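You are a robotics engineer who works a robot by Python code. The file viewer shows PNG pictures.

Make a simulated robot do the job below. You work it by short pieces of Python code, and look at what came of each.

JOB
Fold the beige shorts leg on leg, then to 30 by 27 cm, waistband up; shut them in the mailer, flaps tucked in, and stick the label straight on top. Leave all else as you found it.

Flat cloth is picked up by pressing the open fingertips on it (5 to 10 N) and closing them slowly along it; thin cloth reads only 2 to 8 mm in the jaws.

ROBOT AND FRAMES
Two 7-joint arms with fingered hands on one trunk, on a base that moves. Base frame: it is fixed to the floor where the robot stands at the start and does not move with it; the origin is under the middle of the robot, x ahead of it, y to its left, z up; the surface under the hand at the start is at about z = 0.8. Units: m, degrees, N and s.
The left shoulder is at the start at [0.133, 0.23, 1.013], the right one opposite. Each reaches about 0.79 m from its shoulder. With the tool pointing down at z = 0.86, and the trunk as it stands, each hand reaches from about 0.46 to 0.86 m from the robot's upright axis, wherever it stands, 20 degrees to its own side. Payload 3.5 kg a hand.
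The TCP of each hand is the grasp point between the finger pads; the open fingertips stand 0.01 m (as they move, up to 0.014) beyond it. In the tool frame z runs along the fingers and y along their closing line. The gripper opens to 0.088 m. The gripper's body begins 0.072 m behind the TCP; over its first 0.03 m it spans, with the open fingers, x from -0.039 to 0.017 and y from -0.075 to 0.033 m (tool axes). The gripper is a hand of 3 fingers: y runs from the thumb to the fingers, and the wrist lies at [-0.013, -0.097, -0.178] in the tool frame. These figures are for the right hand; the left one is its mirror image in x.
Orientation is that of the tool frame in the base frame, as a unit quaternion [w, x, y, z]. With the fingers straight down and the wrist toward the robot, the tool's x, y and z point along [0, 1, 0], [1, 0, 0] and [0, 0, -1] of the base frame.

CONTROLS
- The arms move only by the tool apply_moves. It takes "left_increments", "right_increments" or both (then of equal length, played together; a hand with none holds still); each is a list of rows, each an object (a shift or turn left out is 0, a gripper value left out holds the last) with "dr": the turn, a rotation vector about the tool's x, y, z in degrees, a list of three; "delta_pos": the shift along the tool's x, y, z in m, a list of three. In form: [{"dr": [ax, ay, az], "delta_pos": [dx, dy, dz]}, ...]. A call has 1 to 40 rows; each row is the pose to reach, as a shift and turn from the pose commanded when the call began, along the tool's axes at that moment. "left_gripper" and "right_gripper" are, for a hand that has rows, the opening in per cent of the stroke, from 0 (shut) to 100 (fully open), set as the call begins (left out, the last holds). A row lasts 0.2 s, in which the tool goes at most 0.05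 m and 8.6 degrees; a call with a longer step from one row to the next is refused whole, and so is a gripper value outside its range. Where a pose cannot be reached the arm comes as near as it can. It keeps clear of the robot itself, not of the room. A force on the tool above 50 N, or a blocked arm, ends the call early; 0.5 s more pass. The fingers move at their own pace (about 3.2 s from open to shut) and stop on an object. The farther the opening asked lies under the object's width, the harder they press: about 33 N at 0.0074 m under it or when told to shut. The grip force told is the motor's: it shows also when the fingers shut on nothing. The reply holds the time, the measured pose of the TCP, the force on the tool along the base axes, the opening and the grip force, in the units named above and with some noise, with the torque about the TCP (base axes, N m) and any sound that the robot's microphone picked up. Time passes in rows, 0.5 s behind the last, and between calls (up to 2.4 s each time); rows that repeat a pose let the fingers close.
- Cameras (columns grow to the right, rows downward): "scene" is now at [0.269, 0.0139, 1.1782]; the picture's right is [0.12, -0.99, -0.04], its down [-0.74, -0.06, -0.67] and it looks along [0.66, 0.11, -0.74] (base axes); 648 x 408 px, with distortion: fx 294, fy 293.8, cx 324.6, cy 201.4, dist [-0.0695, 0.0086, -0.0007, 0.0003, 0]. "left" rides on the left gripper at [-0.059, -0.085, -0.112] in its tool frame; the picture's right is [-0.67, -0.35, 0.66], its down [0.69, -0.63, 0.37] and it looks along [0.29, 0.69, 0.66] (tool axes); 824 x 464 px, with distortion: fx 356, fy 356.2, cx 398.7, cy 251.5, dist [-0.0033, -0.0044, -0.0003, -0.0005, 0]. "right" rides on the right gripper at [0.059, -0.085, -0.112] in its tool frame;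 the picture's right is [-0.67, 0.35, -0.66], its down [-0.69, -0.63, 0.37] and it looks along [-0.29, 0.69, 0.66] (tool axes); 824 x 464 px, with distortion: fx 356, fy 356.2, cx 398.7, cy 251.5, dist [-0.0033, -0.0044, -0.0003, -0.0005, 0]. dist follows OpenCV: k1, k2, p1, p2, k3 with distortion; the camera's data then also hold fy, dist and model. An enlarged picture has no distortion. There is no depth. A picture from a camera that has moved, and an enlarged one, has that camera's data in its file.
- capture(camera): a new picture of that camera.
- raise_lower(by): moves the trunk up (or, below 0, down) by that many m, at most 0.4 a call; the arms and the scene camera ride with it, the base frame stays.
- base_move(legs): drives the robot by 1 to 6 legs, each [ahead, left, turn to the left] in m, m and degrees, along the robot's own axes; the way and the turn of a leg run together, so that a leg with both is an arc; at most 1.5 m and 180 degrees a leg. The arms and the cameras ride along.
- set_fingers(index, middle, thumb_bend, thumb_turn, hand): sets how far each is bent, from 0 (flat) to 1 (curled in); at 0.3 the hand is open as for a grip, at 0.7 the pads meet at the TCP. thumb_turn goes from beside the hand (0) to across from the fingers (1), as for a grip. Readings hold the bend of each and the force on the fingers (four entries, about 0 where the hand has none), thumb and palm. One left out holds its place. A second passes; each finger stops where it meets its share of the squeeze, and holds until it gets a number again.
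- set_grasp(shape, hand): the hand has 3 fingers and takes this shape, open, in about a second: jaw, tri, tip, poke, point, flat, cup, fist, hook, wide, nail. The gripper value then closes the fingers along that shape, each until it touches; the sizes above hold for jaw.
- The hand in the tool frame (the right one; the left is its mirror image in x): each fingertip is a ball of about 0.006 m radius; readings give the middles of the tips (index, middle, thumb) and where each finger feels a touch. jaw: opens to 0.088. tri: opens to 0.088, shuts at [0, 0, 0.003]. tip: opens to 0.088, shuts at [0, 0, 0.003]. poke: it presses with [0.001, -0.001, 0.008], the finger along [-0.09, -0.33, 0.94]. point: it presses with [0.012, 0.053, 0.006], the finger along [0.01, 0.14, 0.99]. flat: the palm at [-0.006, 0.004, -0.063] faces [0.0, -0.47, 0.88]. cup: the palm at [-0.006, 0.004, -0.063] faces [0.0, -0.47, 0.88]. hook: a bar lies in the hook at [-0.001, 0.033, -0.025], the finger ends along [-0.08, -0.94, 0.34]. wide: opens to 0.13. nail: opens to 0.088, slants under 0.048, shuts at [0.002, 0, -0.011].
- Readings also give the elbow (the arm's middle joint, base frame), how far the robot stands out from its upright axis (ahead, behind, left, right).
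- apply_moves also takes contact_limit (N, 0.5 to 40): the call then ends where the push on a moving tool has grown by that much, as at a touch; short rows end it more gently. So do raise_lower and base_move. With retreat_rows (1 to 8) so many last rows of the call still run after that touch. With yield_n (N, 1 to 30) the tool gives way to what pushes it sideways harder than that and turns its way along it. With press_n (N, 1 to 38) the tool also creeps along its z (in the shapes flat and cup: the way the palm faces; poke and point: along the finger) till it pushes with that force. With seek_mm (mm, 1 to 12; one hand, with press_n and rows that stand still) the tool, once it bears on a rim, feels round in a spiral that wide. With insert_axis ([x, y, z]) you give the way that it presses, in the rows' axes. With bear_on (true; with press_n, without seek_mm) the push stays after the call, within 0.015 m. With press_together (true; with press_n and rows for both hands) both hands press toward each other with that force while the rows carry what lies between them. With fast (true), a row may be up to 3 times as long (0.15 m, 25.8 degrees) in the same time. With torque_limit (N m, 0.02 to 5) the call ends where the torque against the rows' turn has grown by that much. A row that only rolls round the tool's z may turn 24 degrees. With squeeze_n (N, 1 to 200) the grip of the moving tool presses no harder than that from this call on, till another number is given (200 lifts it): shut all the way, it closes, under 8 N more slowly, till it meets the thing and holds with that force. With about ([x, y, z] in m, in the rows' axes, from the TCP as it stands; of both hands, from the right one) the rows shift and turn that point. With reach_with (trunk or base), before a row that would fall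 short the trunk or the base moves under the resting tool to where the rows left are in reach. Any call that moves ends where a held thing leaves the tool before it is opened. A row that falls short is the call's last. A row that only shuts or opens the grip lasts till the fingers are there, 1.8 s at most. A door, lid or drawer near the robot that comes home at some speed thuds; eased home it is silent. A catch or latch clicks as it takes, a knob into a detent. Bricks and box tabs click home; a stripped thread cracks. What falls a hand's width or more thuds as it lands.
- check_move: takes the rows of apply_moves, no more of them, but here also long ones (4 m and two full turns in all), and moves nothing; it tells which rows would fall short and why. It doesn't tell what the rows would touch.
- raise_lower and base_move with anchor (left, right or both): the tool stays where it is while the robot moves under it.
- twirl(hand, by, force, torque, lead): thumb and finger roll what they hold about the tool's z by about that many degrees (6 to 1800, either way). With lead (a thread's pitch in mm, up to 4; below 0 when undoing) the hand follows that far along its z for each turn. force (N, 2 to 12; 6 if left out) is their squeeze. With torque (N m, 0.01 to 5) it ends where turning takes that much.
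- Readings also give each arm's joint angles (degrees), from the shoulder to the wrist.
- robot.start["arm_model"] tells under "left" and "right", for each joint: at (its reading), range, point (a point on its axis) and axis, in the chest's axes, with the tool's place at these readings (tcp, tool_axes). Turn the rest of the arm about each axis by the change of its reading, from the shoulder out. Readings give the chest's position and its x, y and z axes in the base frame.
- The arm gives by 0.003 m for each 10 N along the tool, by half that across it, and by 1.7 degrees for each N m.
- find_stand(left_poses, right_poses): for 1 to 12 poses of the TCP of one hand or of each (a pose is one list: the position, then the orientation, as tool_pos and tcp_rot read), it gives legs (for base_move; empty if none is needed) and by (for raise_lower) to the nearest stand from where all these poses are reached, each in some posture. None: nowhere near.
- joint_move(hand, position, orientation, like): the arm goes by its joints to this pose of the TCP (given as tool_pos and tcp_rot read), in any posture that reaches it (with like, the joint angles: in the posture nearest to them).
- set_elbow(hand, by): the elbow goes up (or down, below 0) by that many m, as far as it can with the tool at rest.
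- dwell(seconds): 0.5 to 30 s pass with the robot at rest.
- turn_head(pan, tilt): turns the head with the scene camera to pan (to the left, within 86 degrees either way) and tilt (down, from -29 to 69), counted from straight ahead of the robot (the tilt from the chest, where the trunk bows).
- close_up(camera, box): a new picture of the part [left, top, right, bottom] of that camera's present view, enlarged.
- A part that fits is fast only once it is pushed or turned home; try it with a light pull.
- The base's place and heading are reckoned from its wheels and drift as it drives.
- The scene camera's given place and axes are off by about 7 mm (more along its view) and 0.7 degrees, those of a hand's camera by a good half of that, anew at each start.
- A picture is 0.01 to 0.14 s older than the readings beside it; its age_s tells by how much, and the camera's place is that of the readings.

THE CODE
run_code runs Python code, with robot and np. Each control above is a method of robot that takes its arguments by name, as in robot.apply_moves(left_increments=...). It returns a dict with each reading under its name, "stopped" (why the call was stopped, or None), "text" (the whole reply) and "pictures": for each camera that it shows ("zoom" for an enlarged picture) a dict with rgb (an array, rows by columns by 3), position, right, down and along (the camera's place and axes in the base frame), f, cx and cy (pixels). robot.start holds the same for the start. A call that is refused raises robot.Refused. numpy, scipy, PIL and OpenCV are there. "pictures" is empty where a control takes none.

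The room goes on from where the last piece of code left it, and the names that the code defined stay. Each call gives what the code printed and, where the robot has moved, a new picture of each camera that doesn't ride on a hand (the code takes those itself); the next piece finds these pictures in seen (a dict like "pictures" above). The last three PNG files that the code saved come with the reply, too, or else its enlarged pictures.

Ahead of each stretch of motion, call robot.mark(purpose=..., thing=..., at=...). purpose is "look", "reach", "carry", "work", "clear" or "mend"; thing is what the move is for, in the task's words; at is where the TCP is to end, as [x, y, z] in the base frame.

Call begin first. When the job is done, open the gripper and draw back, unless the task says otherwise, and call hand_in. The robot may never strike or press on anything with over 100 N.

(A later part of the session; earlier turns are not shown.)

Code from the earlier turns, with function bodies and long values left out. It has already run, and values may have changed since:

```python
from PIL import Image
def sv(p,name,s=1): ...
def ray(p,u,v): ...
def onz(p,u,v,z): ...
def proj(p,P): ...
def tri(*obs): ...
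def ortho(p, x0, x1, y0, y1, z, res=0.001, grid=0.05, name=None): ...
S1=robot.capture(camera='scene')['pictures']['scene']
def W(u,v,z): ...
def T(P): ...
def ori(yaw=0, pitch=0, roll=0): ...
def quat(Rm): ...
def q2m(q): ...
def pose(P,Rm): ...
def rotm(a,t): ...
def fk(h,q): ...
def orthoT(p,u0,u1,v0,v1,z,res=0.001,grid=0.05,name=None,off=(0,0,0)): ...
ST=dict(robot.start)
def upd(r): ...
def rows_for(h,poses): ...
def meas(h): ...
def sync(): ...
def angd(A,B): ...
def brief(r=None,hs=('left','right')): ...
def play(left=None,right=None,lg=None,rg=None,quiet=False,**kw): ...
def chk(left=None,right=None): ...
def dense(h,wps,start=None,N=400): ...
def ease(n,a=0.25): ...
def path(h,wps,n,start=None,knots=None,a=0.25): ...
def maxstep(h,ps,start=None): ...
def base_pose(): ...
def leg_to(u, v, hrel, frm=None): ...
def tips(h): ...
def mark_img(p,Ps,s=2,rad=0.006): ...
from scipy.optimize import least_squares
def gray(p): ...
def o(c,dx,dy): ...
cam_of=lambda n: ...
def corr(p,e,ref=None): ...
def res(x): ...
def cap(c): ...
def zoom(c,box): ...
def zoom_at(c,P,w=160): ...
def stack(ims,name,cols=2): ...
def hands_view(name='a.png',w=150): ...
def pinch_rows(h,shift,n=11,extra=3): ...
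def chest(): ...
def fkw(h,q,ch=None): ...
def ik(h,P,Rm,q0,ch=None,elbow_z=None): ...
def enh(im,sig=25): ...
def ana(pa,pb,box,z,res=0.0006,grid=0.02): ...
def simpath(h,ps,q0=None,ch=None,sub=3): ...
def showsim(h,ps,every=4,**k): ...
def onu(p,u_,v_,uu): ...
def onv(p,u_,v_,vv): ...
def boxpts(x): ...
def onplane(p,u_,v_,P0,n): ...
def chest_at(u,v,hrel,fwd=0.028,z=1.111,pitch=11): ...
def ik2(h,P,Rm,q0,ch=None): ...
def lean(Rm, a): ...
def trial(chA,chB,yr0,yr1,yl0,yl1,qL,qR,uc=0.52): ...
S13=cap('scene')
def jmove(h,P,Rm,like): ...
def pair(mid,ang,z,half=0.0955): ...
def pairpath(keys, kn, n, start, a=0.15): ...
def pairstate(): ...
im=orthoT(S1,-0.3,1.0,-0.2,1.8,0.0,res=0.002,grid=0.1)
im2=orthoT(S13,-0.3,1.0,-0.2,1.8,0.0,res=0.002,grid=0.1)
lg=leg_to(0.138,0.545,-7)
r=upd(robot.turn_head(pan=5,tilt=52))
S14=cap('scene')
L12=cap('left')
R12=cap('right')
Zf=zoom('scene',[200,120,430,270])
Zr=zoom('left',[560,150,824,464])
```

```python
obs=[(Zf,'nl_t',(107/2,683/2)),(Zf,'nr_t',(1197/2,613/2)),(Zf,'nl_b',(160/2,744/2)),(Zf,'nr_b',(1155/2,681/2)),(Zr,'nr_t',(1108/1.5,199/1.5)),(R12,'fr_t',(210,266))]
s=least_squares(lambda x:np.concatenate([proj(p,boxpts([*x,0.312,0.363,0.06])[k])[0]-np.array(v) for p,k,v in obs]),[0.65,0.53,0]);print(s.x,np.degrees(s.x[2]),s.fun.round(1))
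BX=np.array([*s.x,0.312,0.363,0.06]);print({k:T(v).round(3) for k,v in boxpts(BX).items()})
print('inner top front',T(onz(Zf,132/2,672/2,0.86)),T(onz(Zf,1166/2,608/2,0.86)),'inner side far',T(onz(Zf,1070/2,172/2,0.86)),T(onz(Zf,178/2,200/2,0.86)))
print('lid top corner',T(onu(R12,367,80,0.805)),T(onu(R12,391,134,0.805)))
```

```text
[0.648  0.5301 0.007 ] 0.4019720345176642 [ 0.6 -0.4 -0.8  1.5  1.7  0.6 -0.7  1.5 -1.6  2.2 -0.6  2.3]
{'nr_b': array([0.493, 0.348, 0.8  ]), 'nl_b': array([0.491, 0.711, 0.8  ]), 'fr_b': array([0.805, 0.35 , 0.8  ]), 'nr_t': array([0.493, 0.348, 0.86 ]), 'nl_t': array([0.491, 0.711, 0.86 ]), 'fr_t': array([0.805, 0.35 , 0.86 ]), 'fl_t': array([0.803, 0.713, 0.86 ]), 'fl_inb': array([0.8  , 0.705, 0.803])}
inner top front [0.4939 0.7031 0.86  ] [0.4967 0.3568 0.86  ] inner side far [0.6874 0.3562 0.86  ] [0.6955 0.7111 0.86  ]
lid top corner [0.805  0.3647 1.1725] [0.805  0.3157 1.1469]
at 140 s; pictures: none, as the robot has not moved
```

```python
ps0=pairstate()
K1=[(0.56,0.493,90.4,1.165,0.0955,ori(-66,18),ori(-32,6)),(0.517,0.494,90.4,1.135,0.0955,ori(-66,14),ori(-30,4)),(0.515,0.494,90.4,1.10,0.0955,ori(-66,12),ori(-30,3))]
Lp,Rp=pairpath(K1,[0,1,1.8,2.5],14,ps0,a=0.3)
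st1=[0.515,0.494,90.4,1.10,0.0955,Lp[-1][1],Rp[-1][1]]
K2=[(0.512,0.494,90.4,1.075,0.0955,ori(-66,12),ori(-30,3)),(0.575,0.494,90.4,1.04,0.0955,lean(ori(-66,8),3),lean(ori(-32,2),3)),(0.69,0.494,90.4,0.945,0.0955,lean(ori(-68,4),10),lean(ori(-35,0),10)),(0.772,0.494,90.4,0.855,0.0955,lean(ori(-70,0),20),lean(ori(-38,0),18))]
Lq,Rq=pairpath(K2,[0,0.4,1.2,2.7,3.9],24,st1)
chk(Lp+Lq,Rp+Rq);showsim('left',Lp+Lq,4);showsim('right',Rp+Rq,4);
```

```text
every row is in reach
l 3 [  59.   49.   -6.  123.  115. -101.   43.] elbow [0.493 0.907 1.081] wrist [0.542 0.73  1.302] err 0.000
l 7 [  58.   55.   -8.  136.  118. -101.   54.] elbow [0.481 0.931 1.097] wrist [0.482 0.723 1.295] err 0.000
l 11 [  53.   54.  -10.  140.  114. -102.   55.] elbow [0.471 0.935 1.075] wrist [0.473 0.716 1.261] err 0.000
l 15 [  50.   53.  -11.  142.  112. -102.   54.] elbow [0.464 0.935 1.059] wrist [0.471 0.715 1.244] err 0.000
l 19 [  46.   49.  -13.  138.  105. -103.   46.] elbow [0.455 0.926 1.029] wrist [0.497 0.709 1.213] err 0.000
l 23 [  44.   43.  -15.  125.   98. -102.   31.] elbow [0.453 0.902 1.001] wrist [0.557 0.702 1.18 ] err 0.000
l 27 [ 42.  36. -15. 113.  89. -98.  14.] elbow [0.447 0.876 0.975] wrist [0.607 0.698 1.134] err 0.000
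l 31 [ 41.  30. -15.  99.  80. -90.  -3.] elbow [0.445 0.849 0.958] wrist [0.651 0.692 1.083] err 0.000
l 35 [ 42.  25. -16.  85.  71. -77. -21.] elbow [0.446 0.825 0.95 ] wrist [0.685 0.686 1.027] err 0.000
l 37 [ 42.  24. -16.  82.  69. -74. -25.] elbow [0.447 0.82  0.95 ] wrist [0.692 0.685 1.015] err 0.000
r 3 [ 123.   50.  -80.  113.  127. -128.  157.] elbow [0.41  0.173 1.343] wrist [0.486 0.45  1.333] err 0.000
r 7 [ 126.   53.  -80.  127.  131. -125.  164.] elbow [0.394 0.161 1.355] wrist [0.425 0.444 1.318] err 0.000
r 11 [ 122.   52.  -82.  132.  127. -123.  167.] elbow [0.406 0.159 1.337] wrist [0.416 0.441 1.28 ] err 0.000
r 15 [ 120.   51.  -83.  133.  124. -122.  170.] elbow [0.413 0.161 1.327] wrist [0.414 0.441 1.262] err 0.000
r 19 [ 113.   49.  -85.  130.  115. -122.  170.] elbow [0.431 0.163 1.295] wrist [0.439 0.442 1.226] err 0.000
r 23 [ 104.   45.  -85.  119.  101. -120.  163.] elbow [0.45  0.165 1.243] wrist [0.498 0.443 1.186] err 0.000
r 27 [  95.   39.  -85.  106.   86. -114.  155.] elbow [0.462 0.175 1.192] wrist [0.548 0.443 1.134] err 0.000
r 31 [  89.   33.  -86.   92.   72. -104.  149.] elbow [0.469 0.196 1.149] wrist [0.592 0.445 1.076] err 0.000
r 35 [ 84.  25. -89.  75.  58. -92. 145.] elbow [0.472 0.228 1.111] wrist [0.629 0.448 1.012] err 0.000
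r 37 [ 83.  23. -90.  71.  56. -89. 145.] elbow [0.472 0.237 1.103] wrist [0.636 0.448 0.998] err 0.000
at 140 s; pictures: scene
```

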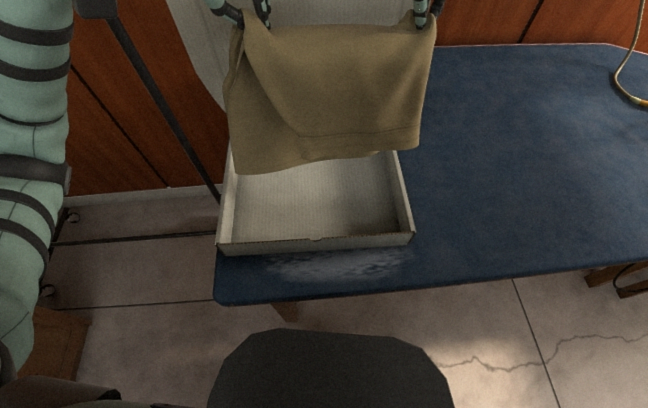

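```python
robot.mark(purpose='carry',thing='beige shorts into the mailer',at=[float(x) for x in W(0.772,0.40,0.855)])
r=play(Lp,Rp);print(T(ST['left_elbow']),T(ST['right_elbow']))
S15=cap('scene');sv(S15,'s.png',2);L13=cap('left');R13=cap('right');stack([L13,R13],'b.png')
```

```text
left T [0.5153 0.5881 1.1002] F [ 0.  -0.7  0.3] open 0.0 grip 33.3 ff [0.0, 0.1, 0.0, 0.1, 0.0, 0.0] q [52.8, 54.1, -11.1, 141.5, 112.9, -101.9, 55.9]
right T [0.514  0.3975 1.0998] F [-0.7  4.6  1.5] open 0.0 grip 32.8 ff [0.0, 0.0, 0.0, 0.0, 0.0, 0.0] q [124.9, 52.5, -86.0, 133.2, 124.1, -118.1, 166.9]
t 142.9 base [0.0055, 0.5548, 6.9] chest [0.0142, 0.5535, 1.1634] [-0.239, 0.216]
[0.4698 0.9342 1.073 ] [0.4008 0.1628 1.349 ]
at 144 s; pictures: scene, s.png, b.png
```

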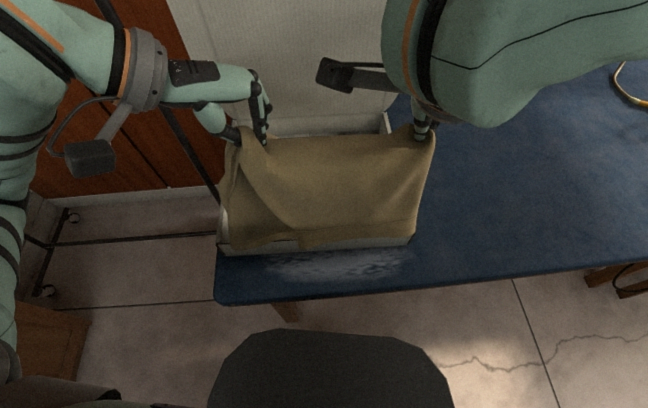

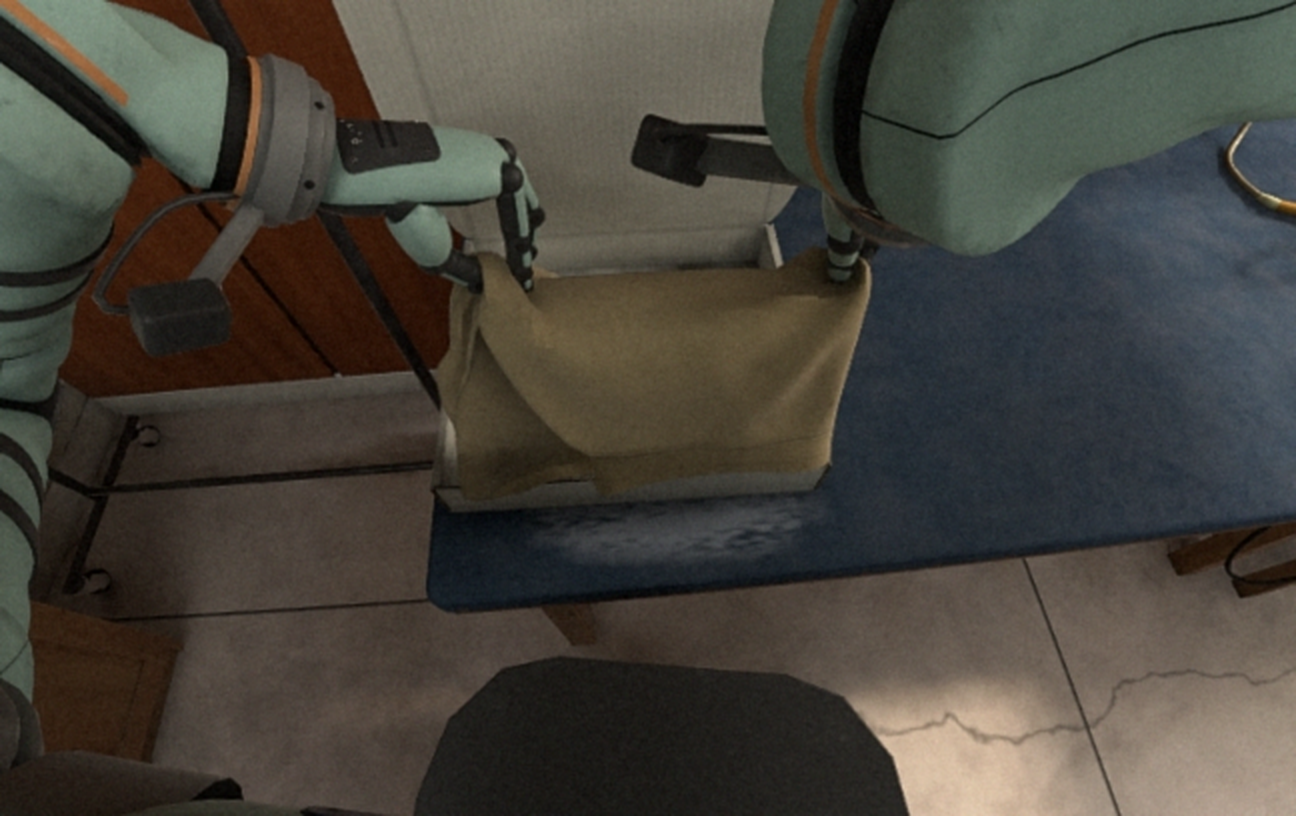

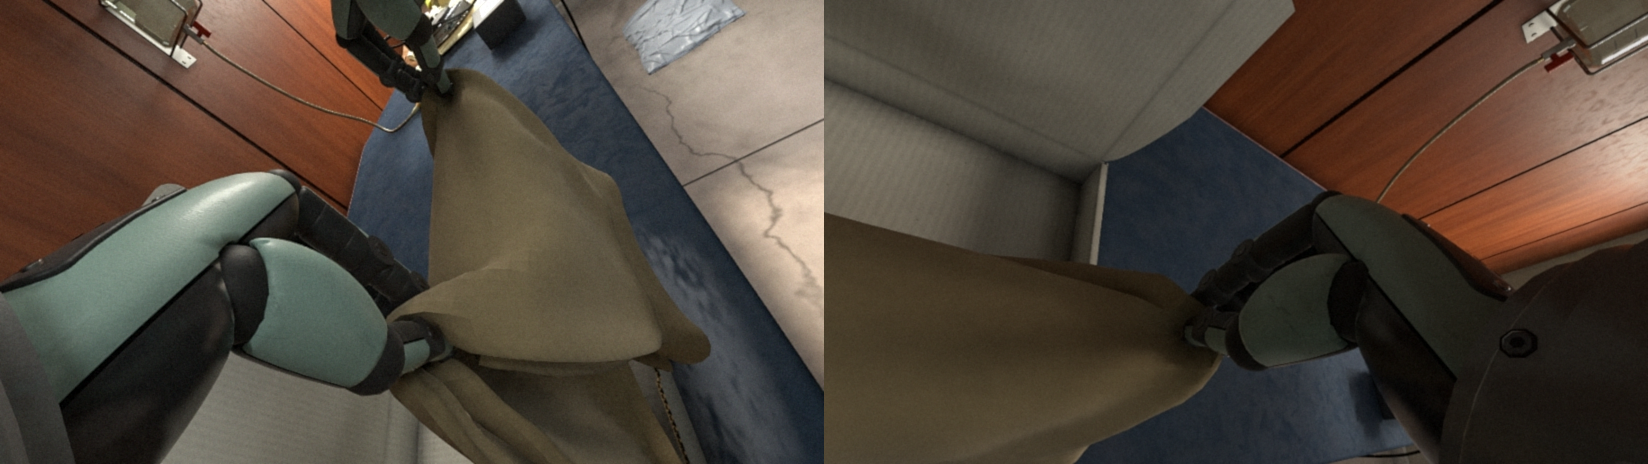

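```python
Zf=zoom('scene',[205,170,335,270]);sv(Zf,'a.png',2);sv(zoom('left',[520,250,824,464]),'b.png',1.3)
```

```text
at 144 s; pictures: a.png, b.png
```

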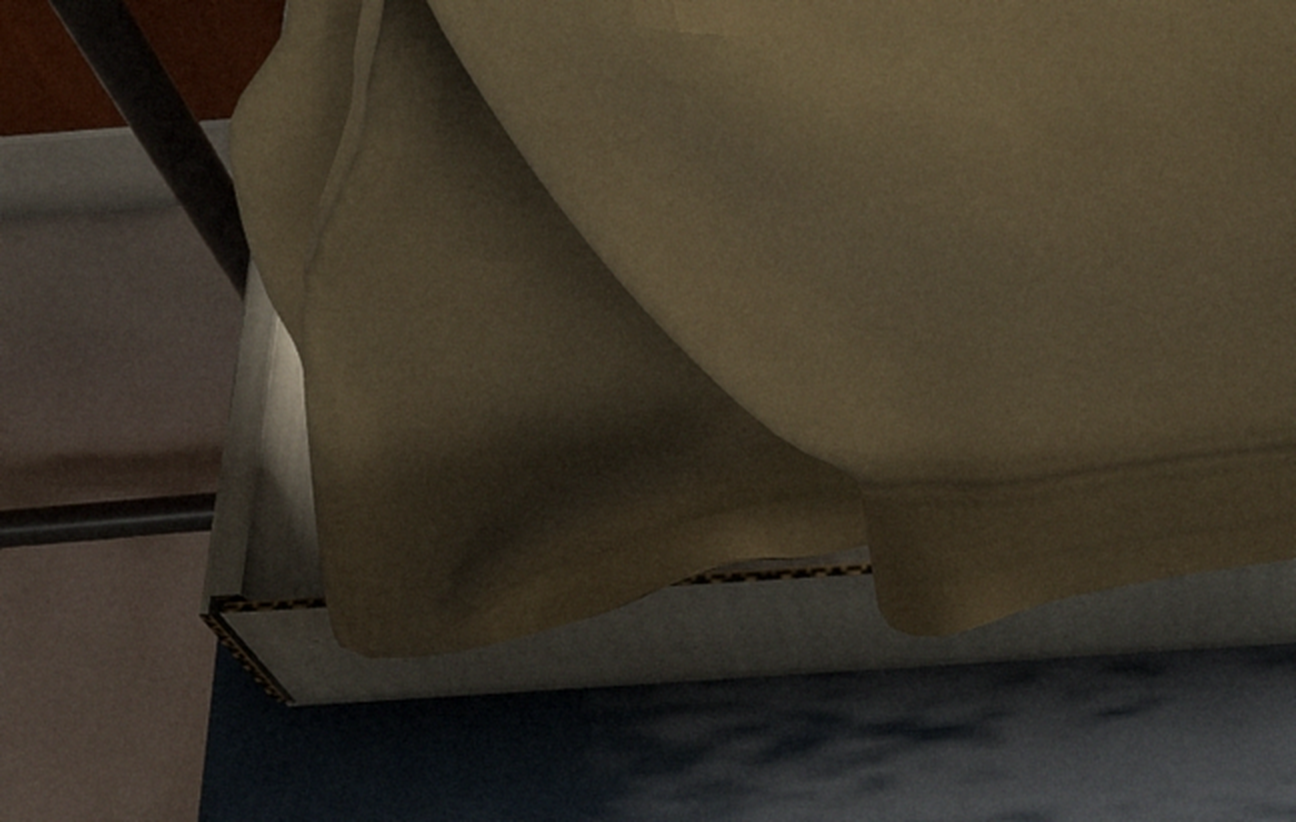

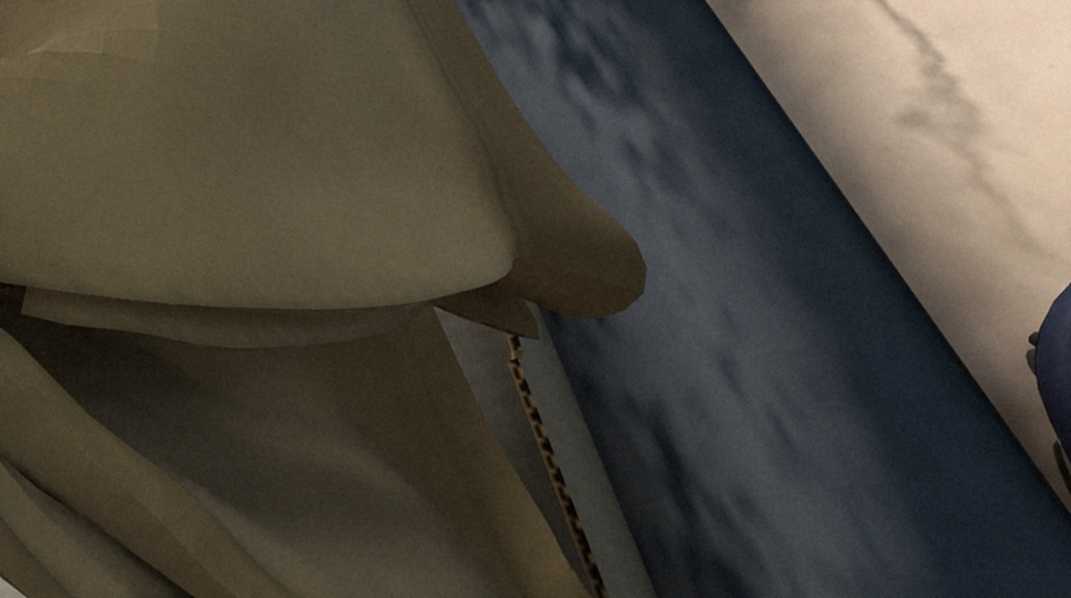

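```python
robot.mark(purpose='mend',thing='beige shorts: hem corner off the wall',at=[float(x) for x in W(0.515,0.40,1.085)])
K=[(0.545,0.493,90.4,1.132,0.0955,ori(-66,12),ori(-30,3)),(0.562,0.492,90.4,1.118,0.0955,ori(-66,12),ori(-30,3)),(0.545,0.492,90.4,1.098,0.0955,ori(-66,12),ori(-30,3)),(0.512,0.492,90.4,1.09,0.0955,ori(-66,12),ori(-30,3))]
Lp,Rp=pairpath(K,[0,1.2,2,2.8,3.8],16,pairstate(),a=0.15)
t=chk(Lp,Rp)
if 'every' in t:
    r=play(Lp,Rp)
    Zf=zoom('scene',[200,110,450,275]);sv(Zf,'a.png',2);stack([cap('left'),cap('right')],'b.png')
```

```text
every row is in reach
left T [0.5117 0.586  1.0895] F [-0.9 -0.6  1.3] open 0.0 grip 33.1 ff [0.0, 0.1, 0.0, 0.1, 0.0, 0.1] q [51.3, 53.4, -11.8, 142.6, 111.1, -101.4, 55.9]
right T [0.5106 0.3955 1.0891] F [1.  3.9 0.9] open 0.0 grip 32.9 ff [0.1, 0.1, 0.0, 0.0, 0.0, 0.0] q [123.2, 52.5, -85.7, 134.6, 123.1, -118.6, 168.2]
t 148.0 base [0.0055, 0.5549, 6.9] chest [0.0144, 0.5536, 1.1621] [-0.239, 0.216]
at 149 s; pictures: scene, a.png, b.png
```

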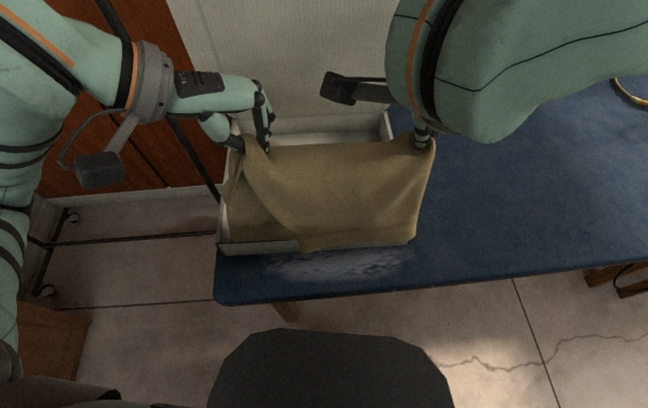

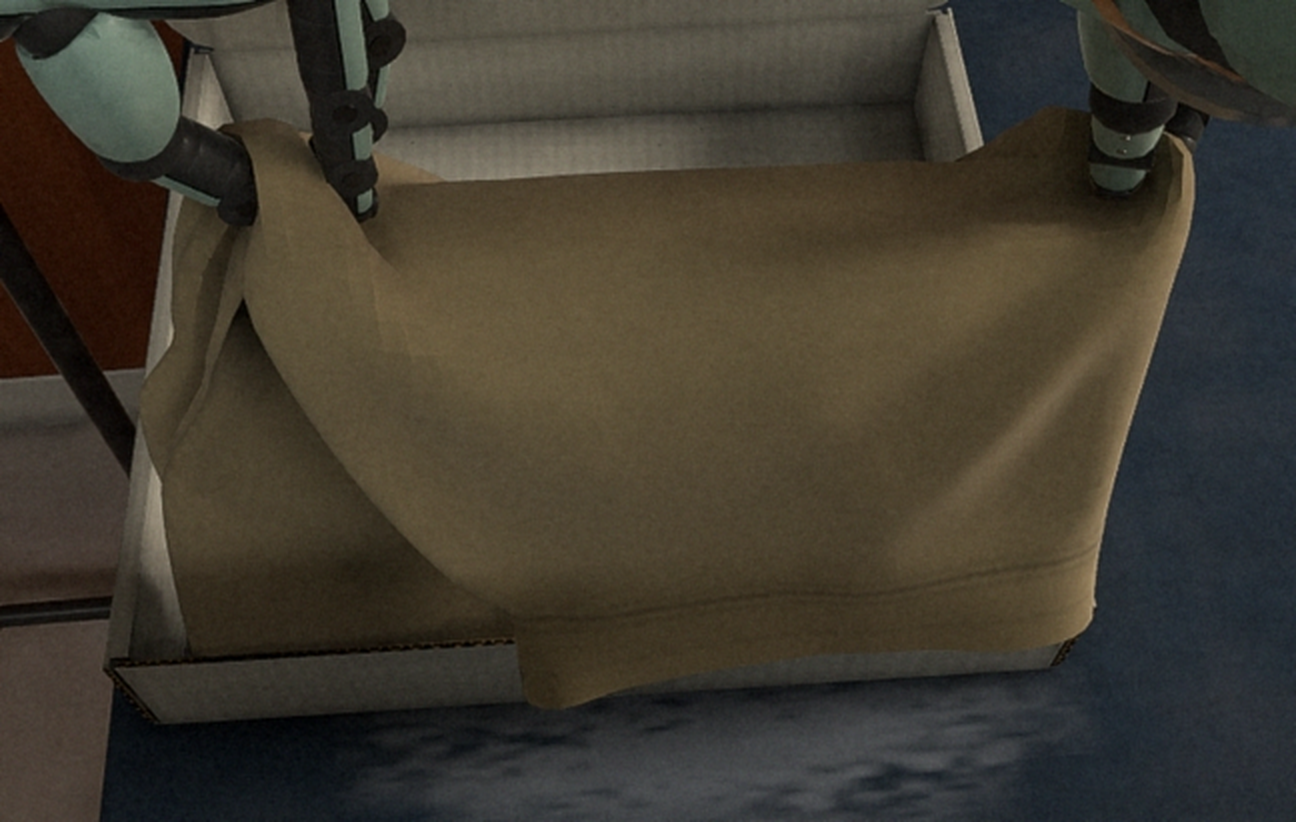

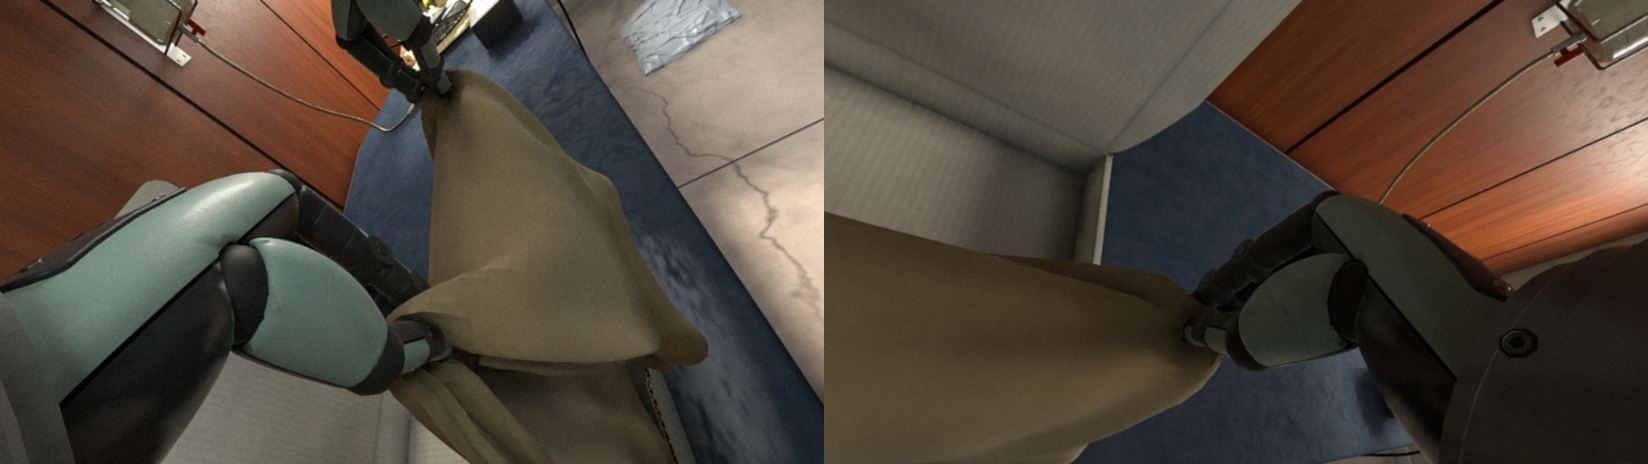

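```python
robot.mark(purpose='carry',thing='beige shorts into the mailer',at=[float(x) for x in W(0.772,0.405,0.855)])
K2=[(0.522,0.495,90.4,1.074,0.0955,ori(-66,12),ori(-30,3)),(0.578,0.496,90.4,1.044,0.0955,lean(ori(-66,8),3),lean(ori(-32,2),3)),(0.675,0.498,90.4,0.955,0.0955,lean(ori(-68,4),10),lean(ori(-36,0),10)),(0.742,0.499,90.4,0.885,0.0955,lean(ori(-70,0),17),lean(ori(-42,0),16))]
Lp,Rp=pairpath(K2,[0,0.3,1.1,2.6,3.7],24,pairstate(),a=0.15)
t=chk(Lp,Rp)
if 'every' in t:
    r=play(Lp,Rp);print(T(ST['left_elbow']),T(ST['right_elbow']))
    Zf=zoom('scene',[200,90,450,265]);sv(Zf,'a.png',2);stack([cap('left'),cap('right')],'b.png')
    orthoT(Zf,0.46,0.84,0.32,0.74,0.812,res=0.0005,grid=0.02,name='c.png');
```

```text
every row is in reach
left T [0.7414 0.593  0.885 ] F [-2.   0.1  0.8] open 0.0 grip 33.3 ff [0.1, 0.1, 0.0, 0.0, 0.0, 0.0] q [40.9, 28.1, -16.7, 92.9, 73.6, -83.8, -12.3]
right T [0.7414 0.4034 0.8847] F [0.5 3.8 1.6] open 0.0 grip 33.3 ff [0.0, 0.0, 0.0, 0.0, 0.0, 0.0] q [88.6, 26.9, -91.4, 82.0, 67.7, -99.1, 154.8]
t 154.0 base [0.0055, 0.5549, 6.9] chest [0.0151, 0.5538, 1.163] [-0.239, 0.216]
[0.4437 0.8408 0.954 ] [0.4756 0.2256 1.137 ]
at 154 s; pictures: scene, a.png, b.png, c.png
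```

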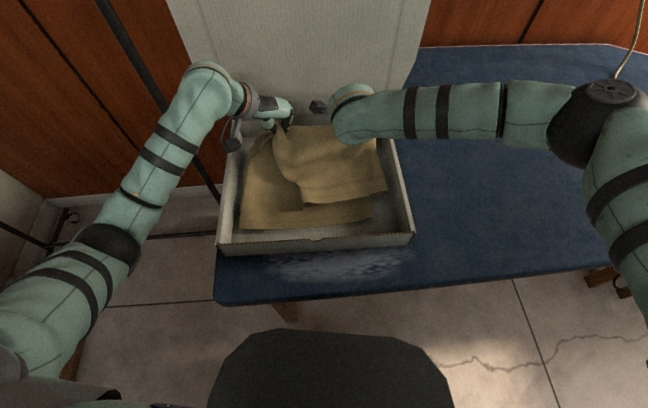

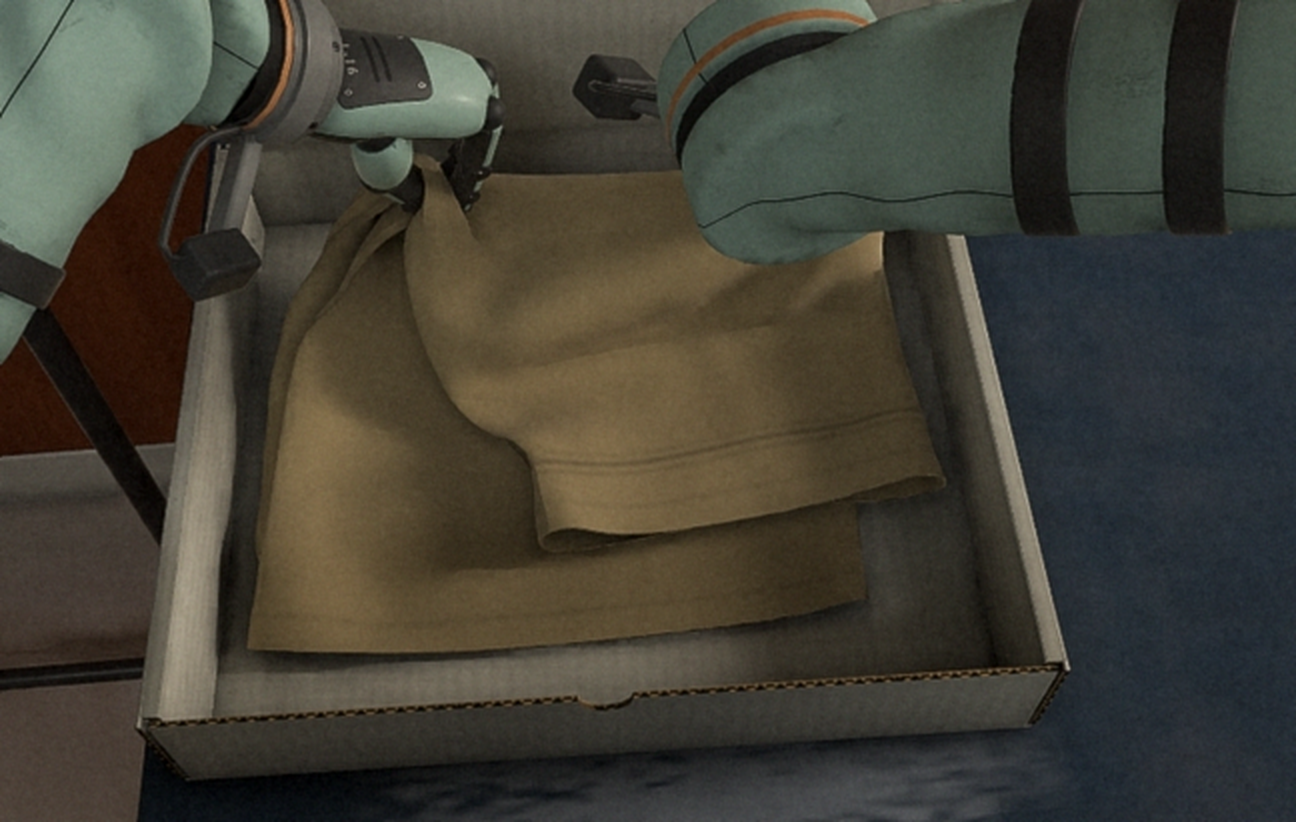

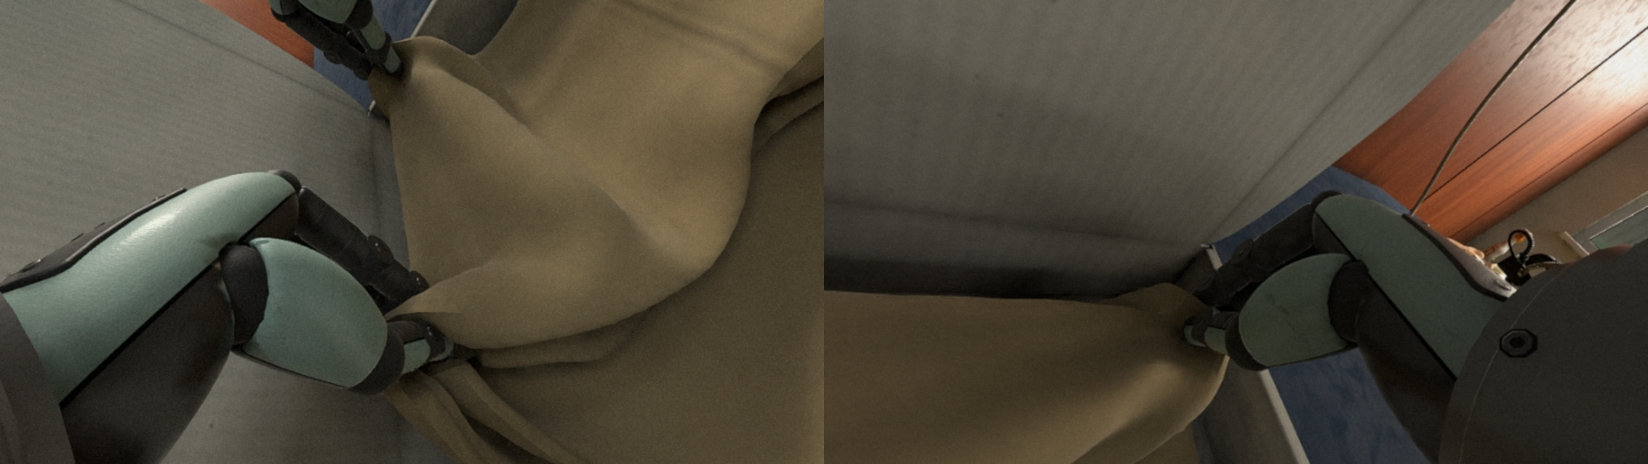

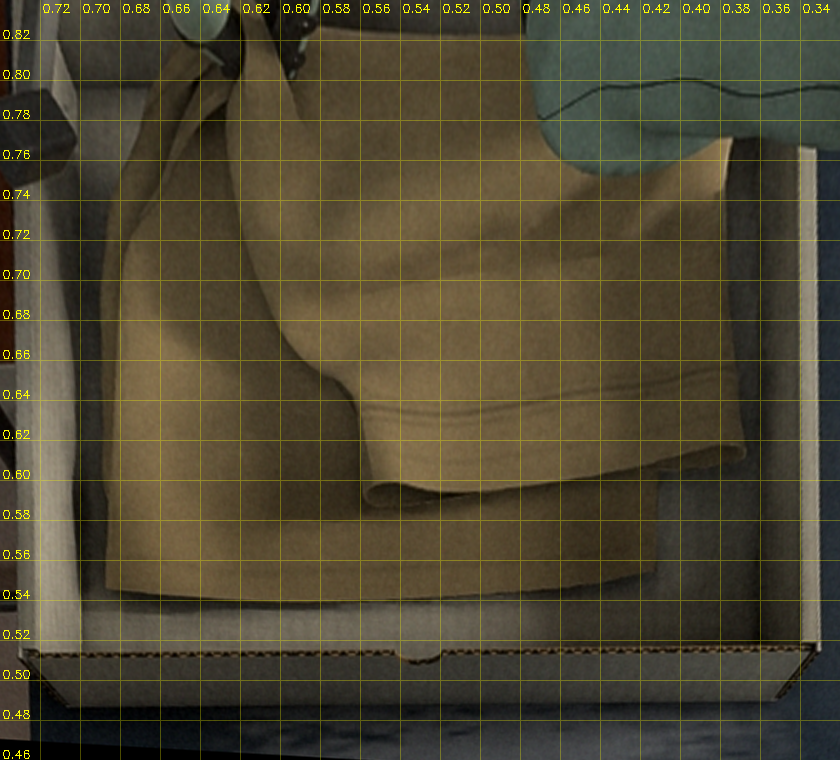

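```python
Lp=path('left',[(W(0.778,0.596,0.843),lean(ori(-72,0),24))],7,a=0.3)
Rp=path('right',[(W(0.773,0.406,0.843),lean(ori(-48,0),25))],7,a=0.3)
t=chk(Lp,Rp)
if 'every' in t:
    r=play(Lp,Rp);print(T(ST['left_elbow']),T(ST['right_elbow']))
    Zf=zoom('scene',[200,90,450,265]);sv(Zf,'a.png',2);stack([cap('left'),cap('right')],'b.png')
```

```text
every row is in reach
left T [0.7768 0.5947 0.8435] F [-2.5  0.   1.6] open 0.0 grip 32.2 ff [0.0, 0.1, 0.0, 0.0, 0.0, 0.0] q [40.0, 24.3, -15.8, 82.7, 67.0, -70.5, -30.7]
right T [0.7724 0.4059 0.8431] F [-0.2  3.7  3.6] open 0.0 grip 33.0 ff [0.0, 0.0, 0.0, 0.1, 0.0, 0.1] q [83.5, 18.6, -93.5, 68.0, 55.7, -94.4, 162.5]
t 155.7 base [0.0055, 0.5548, 6.9] chest [0.0148, 0.5537, 1.1629] [-0.239, 0.216]
[0.4381 0.8237 0.943 ] [0.473  0.2584 1.096 ]
at 156 s; pictures: scene, a.png, b.png
```

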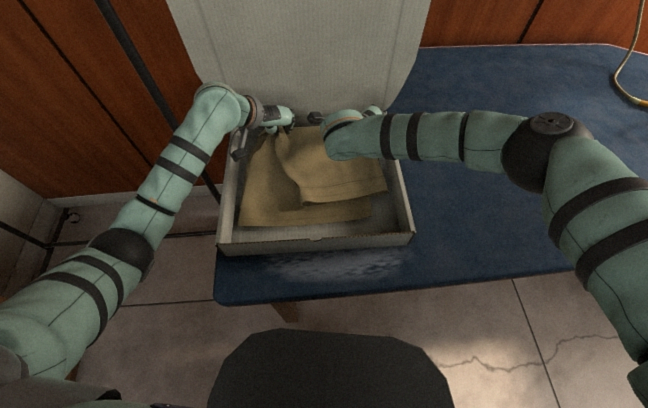

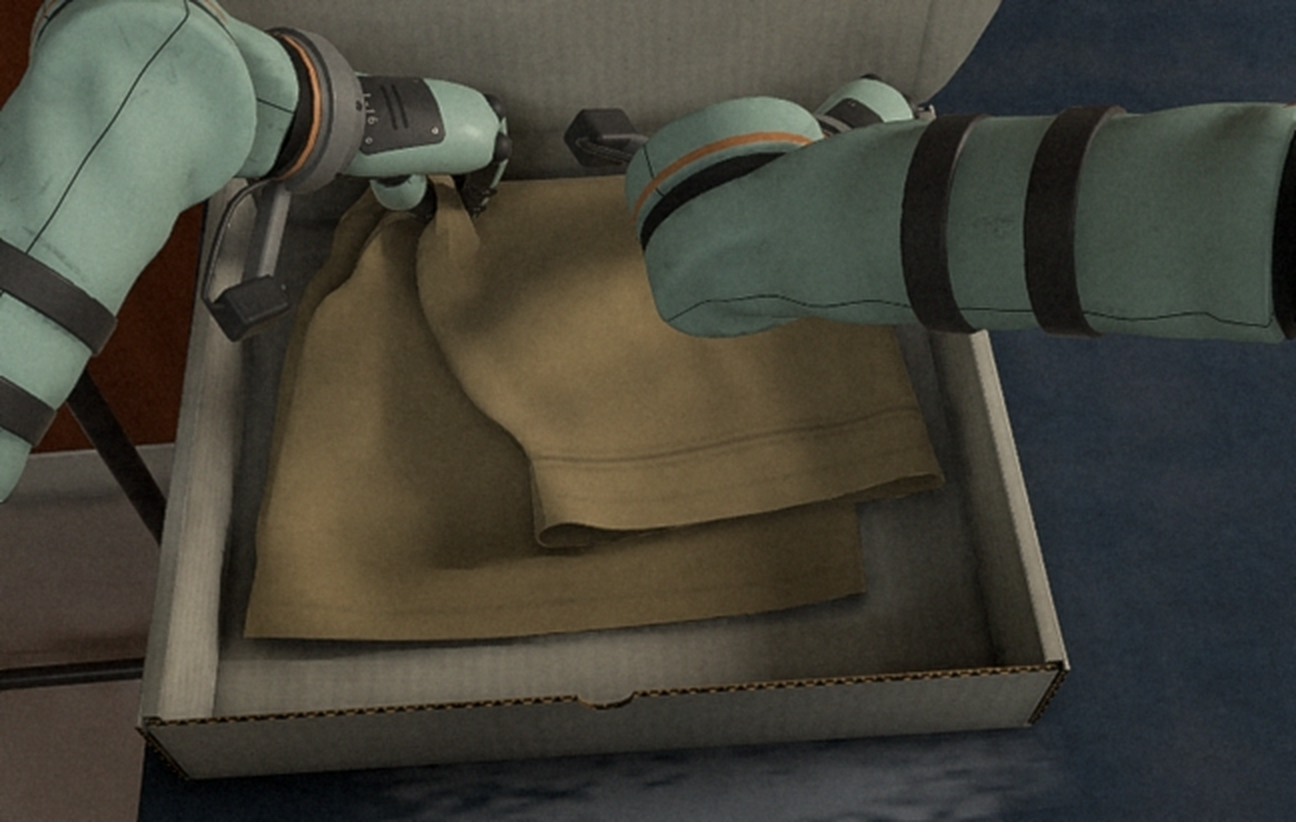

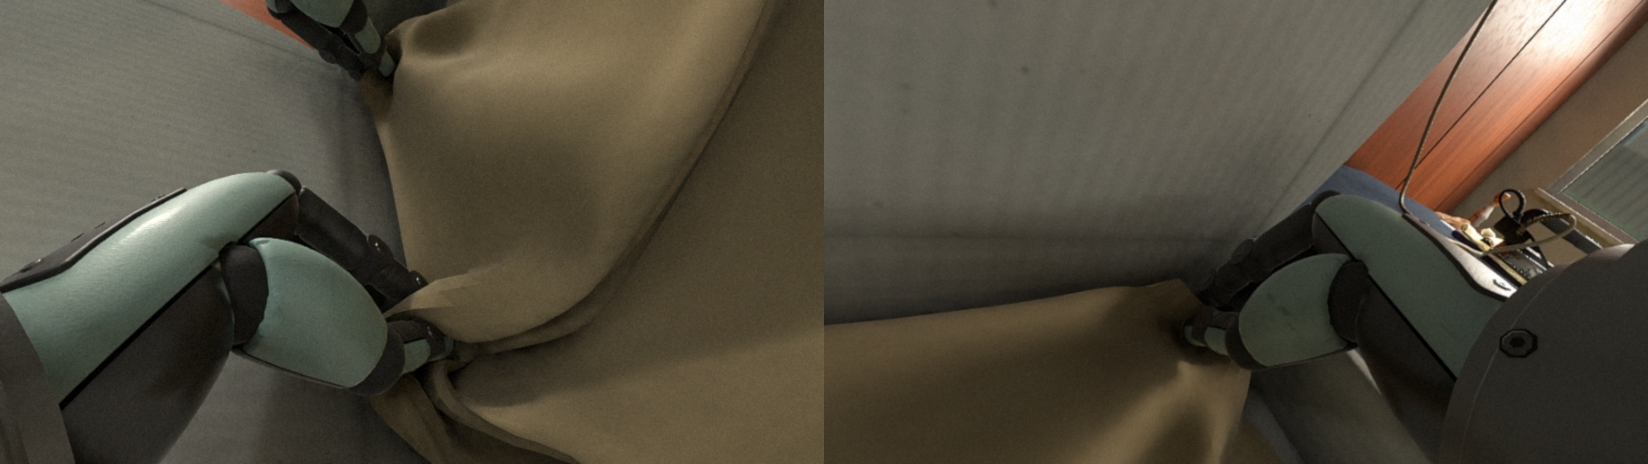

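```python
robot.mark(purpose='mend',thing='beige shorts: room for the 27 cm fold',at=[float(x) for x in W(0.755,0.405,0.825)])
h_=0.0955
K=[(0.71,0.499,90.4,0.905,h_,lean(ori(-69,2),14),lean(ori(-40,0),13)),(0.625,0.498,90.4,0.995,h_,lean(ori(-67,6),6),lean(ori(-34,0),6)),(0.545,0.497,90.4,1.065,h_,ori(-66,12),ori(-30,3)),(0.511,0.497,90.0,1.082,h_,ori(-66,12),ori(-30,3))]
Lp,Rp=pairpath(K,[0,1,2.3,3.5,4.1],20,pairstate(),a=0.25)
t=chk(Lp,Rp);print(maxstep('left',Lp))
if 'every' in t:
    r=play(Lp,Rp);print(T(ST['left_elbow']),T(ST['right_elbow']))
    Zf=zoom('scene',[200,110,450,275]);sv(Zf,'a.png',2);stack([cap('left'),cap('right')],'b.png')
```

```text
every row is in reach
(np.float64(0.0252), np.float64(2.55))
left T [0.5109 0.5912 1.0821] F [-0.6 -2.5  0.4] open 0.0 grip 32.6 ff [0.0, 0.1, 0.1, 0.0, 0.1, 0.0] q [48.9, 52.7, -10.6, 143.3, 111.0, -102.6, 54.9]
right T [0.5105 0.4006 1.0817] F [ 2.   2.5 -0.9] open 0.0 grip 32.8 ff [0.0, 0.0, 0.1, 0.0, 0.0, 0.0] q [121.9, 50.9, -85.5, 134.7, 122.4, -119.6, 170.4]
t 160.2 base [0.0055, 0.5549, 6.9] chest [0.0145, 0.5536, 1.1625] [-0.239, 0.216]
[0.4618 0.9353 1.054 ] [0.412 0.166 1.335]
at 161 s; pictures: scene, a.png, b.png
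```

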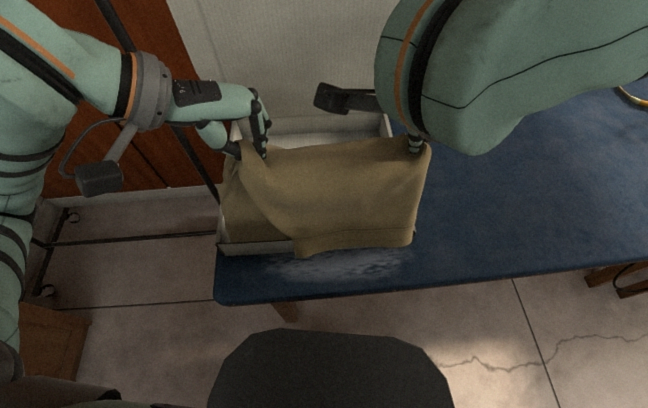

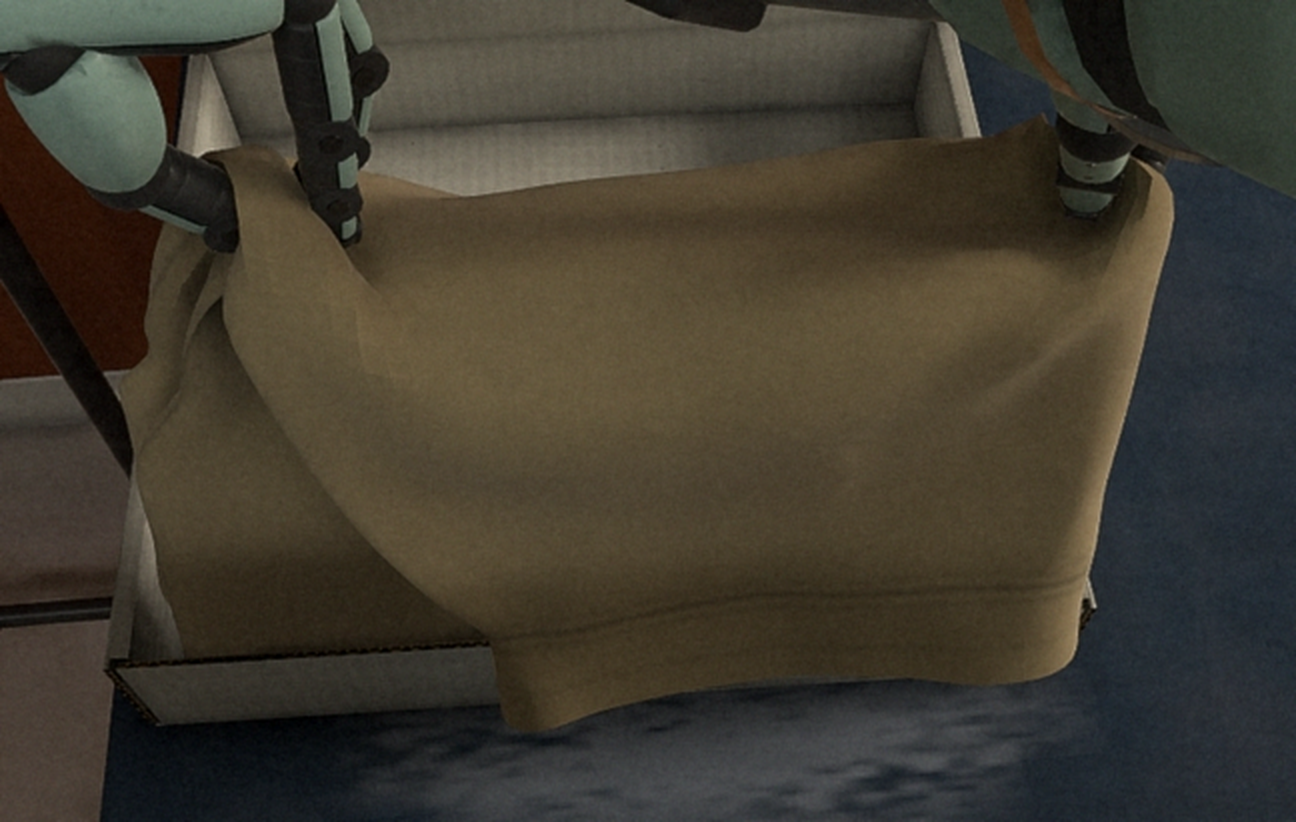

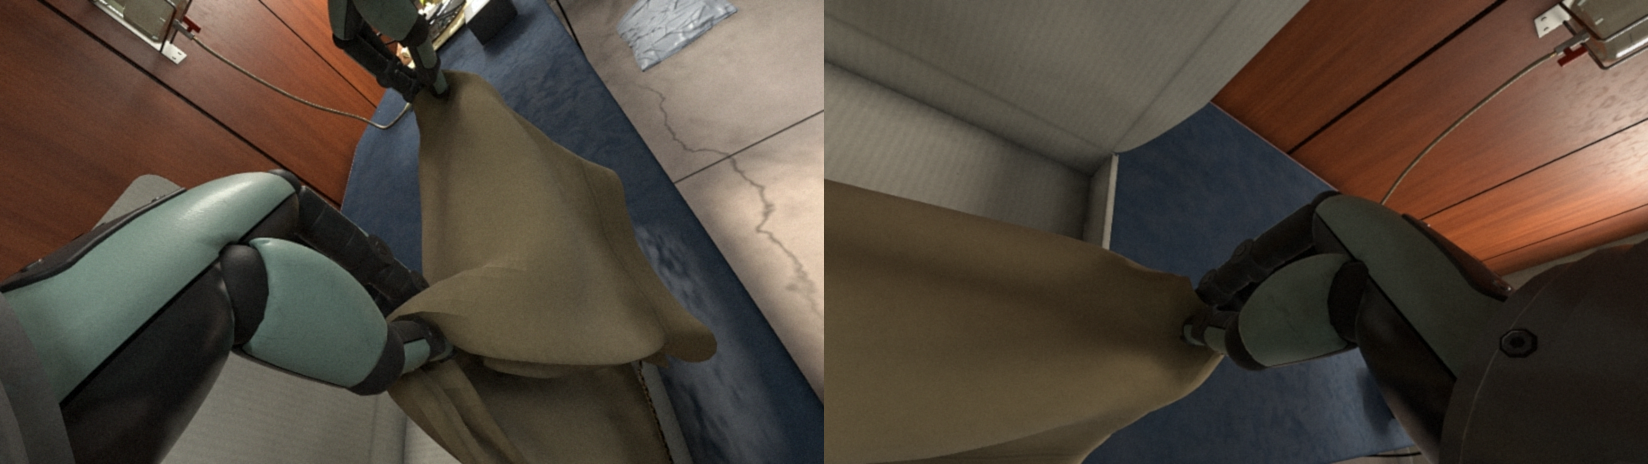

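```python
import inspect
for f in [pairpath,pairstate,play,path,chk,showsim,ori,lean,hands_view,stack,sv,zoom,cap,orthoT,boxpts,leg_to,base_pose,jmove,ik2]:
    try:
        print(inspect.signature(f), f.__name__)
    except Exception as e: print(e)
print(pairstate())
print(BX)
z=zoom('scene',[200,90,450,265]); sv(z,'z.png',1)
hands_view()
```

```text
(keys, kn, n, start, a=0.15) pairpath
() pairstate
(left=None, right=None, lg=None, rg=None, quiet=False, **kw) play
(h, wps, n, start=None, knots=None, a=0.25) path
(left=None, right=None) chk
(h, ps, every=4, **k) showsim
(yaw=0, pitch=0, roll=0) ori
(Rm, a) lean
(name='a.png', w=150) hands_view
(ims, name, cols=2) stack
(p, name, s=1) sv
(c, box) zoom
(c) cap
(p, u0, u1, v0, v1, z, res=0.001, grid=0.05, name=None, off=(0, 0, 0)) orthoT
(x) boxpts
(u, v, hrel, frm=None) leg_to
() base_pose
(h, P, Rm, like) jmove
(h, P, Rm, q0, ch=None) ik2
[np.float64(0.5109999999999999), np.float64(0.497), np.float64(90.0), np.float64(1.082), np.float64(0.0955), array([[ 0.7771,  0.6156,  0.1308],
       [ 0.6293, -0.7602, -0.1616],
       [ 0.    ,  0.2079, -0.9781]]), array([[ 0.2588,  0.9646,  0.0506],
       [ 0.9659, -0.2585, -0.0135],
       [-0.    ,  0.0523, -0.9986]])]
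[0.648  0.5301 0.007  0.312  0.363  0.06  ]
at 161 s; pictures: z.png, a.png
```

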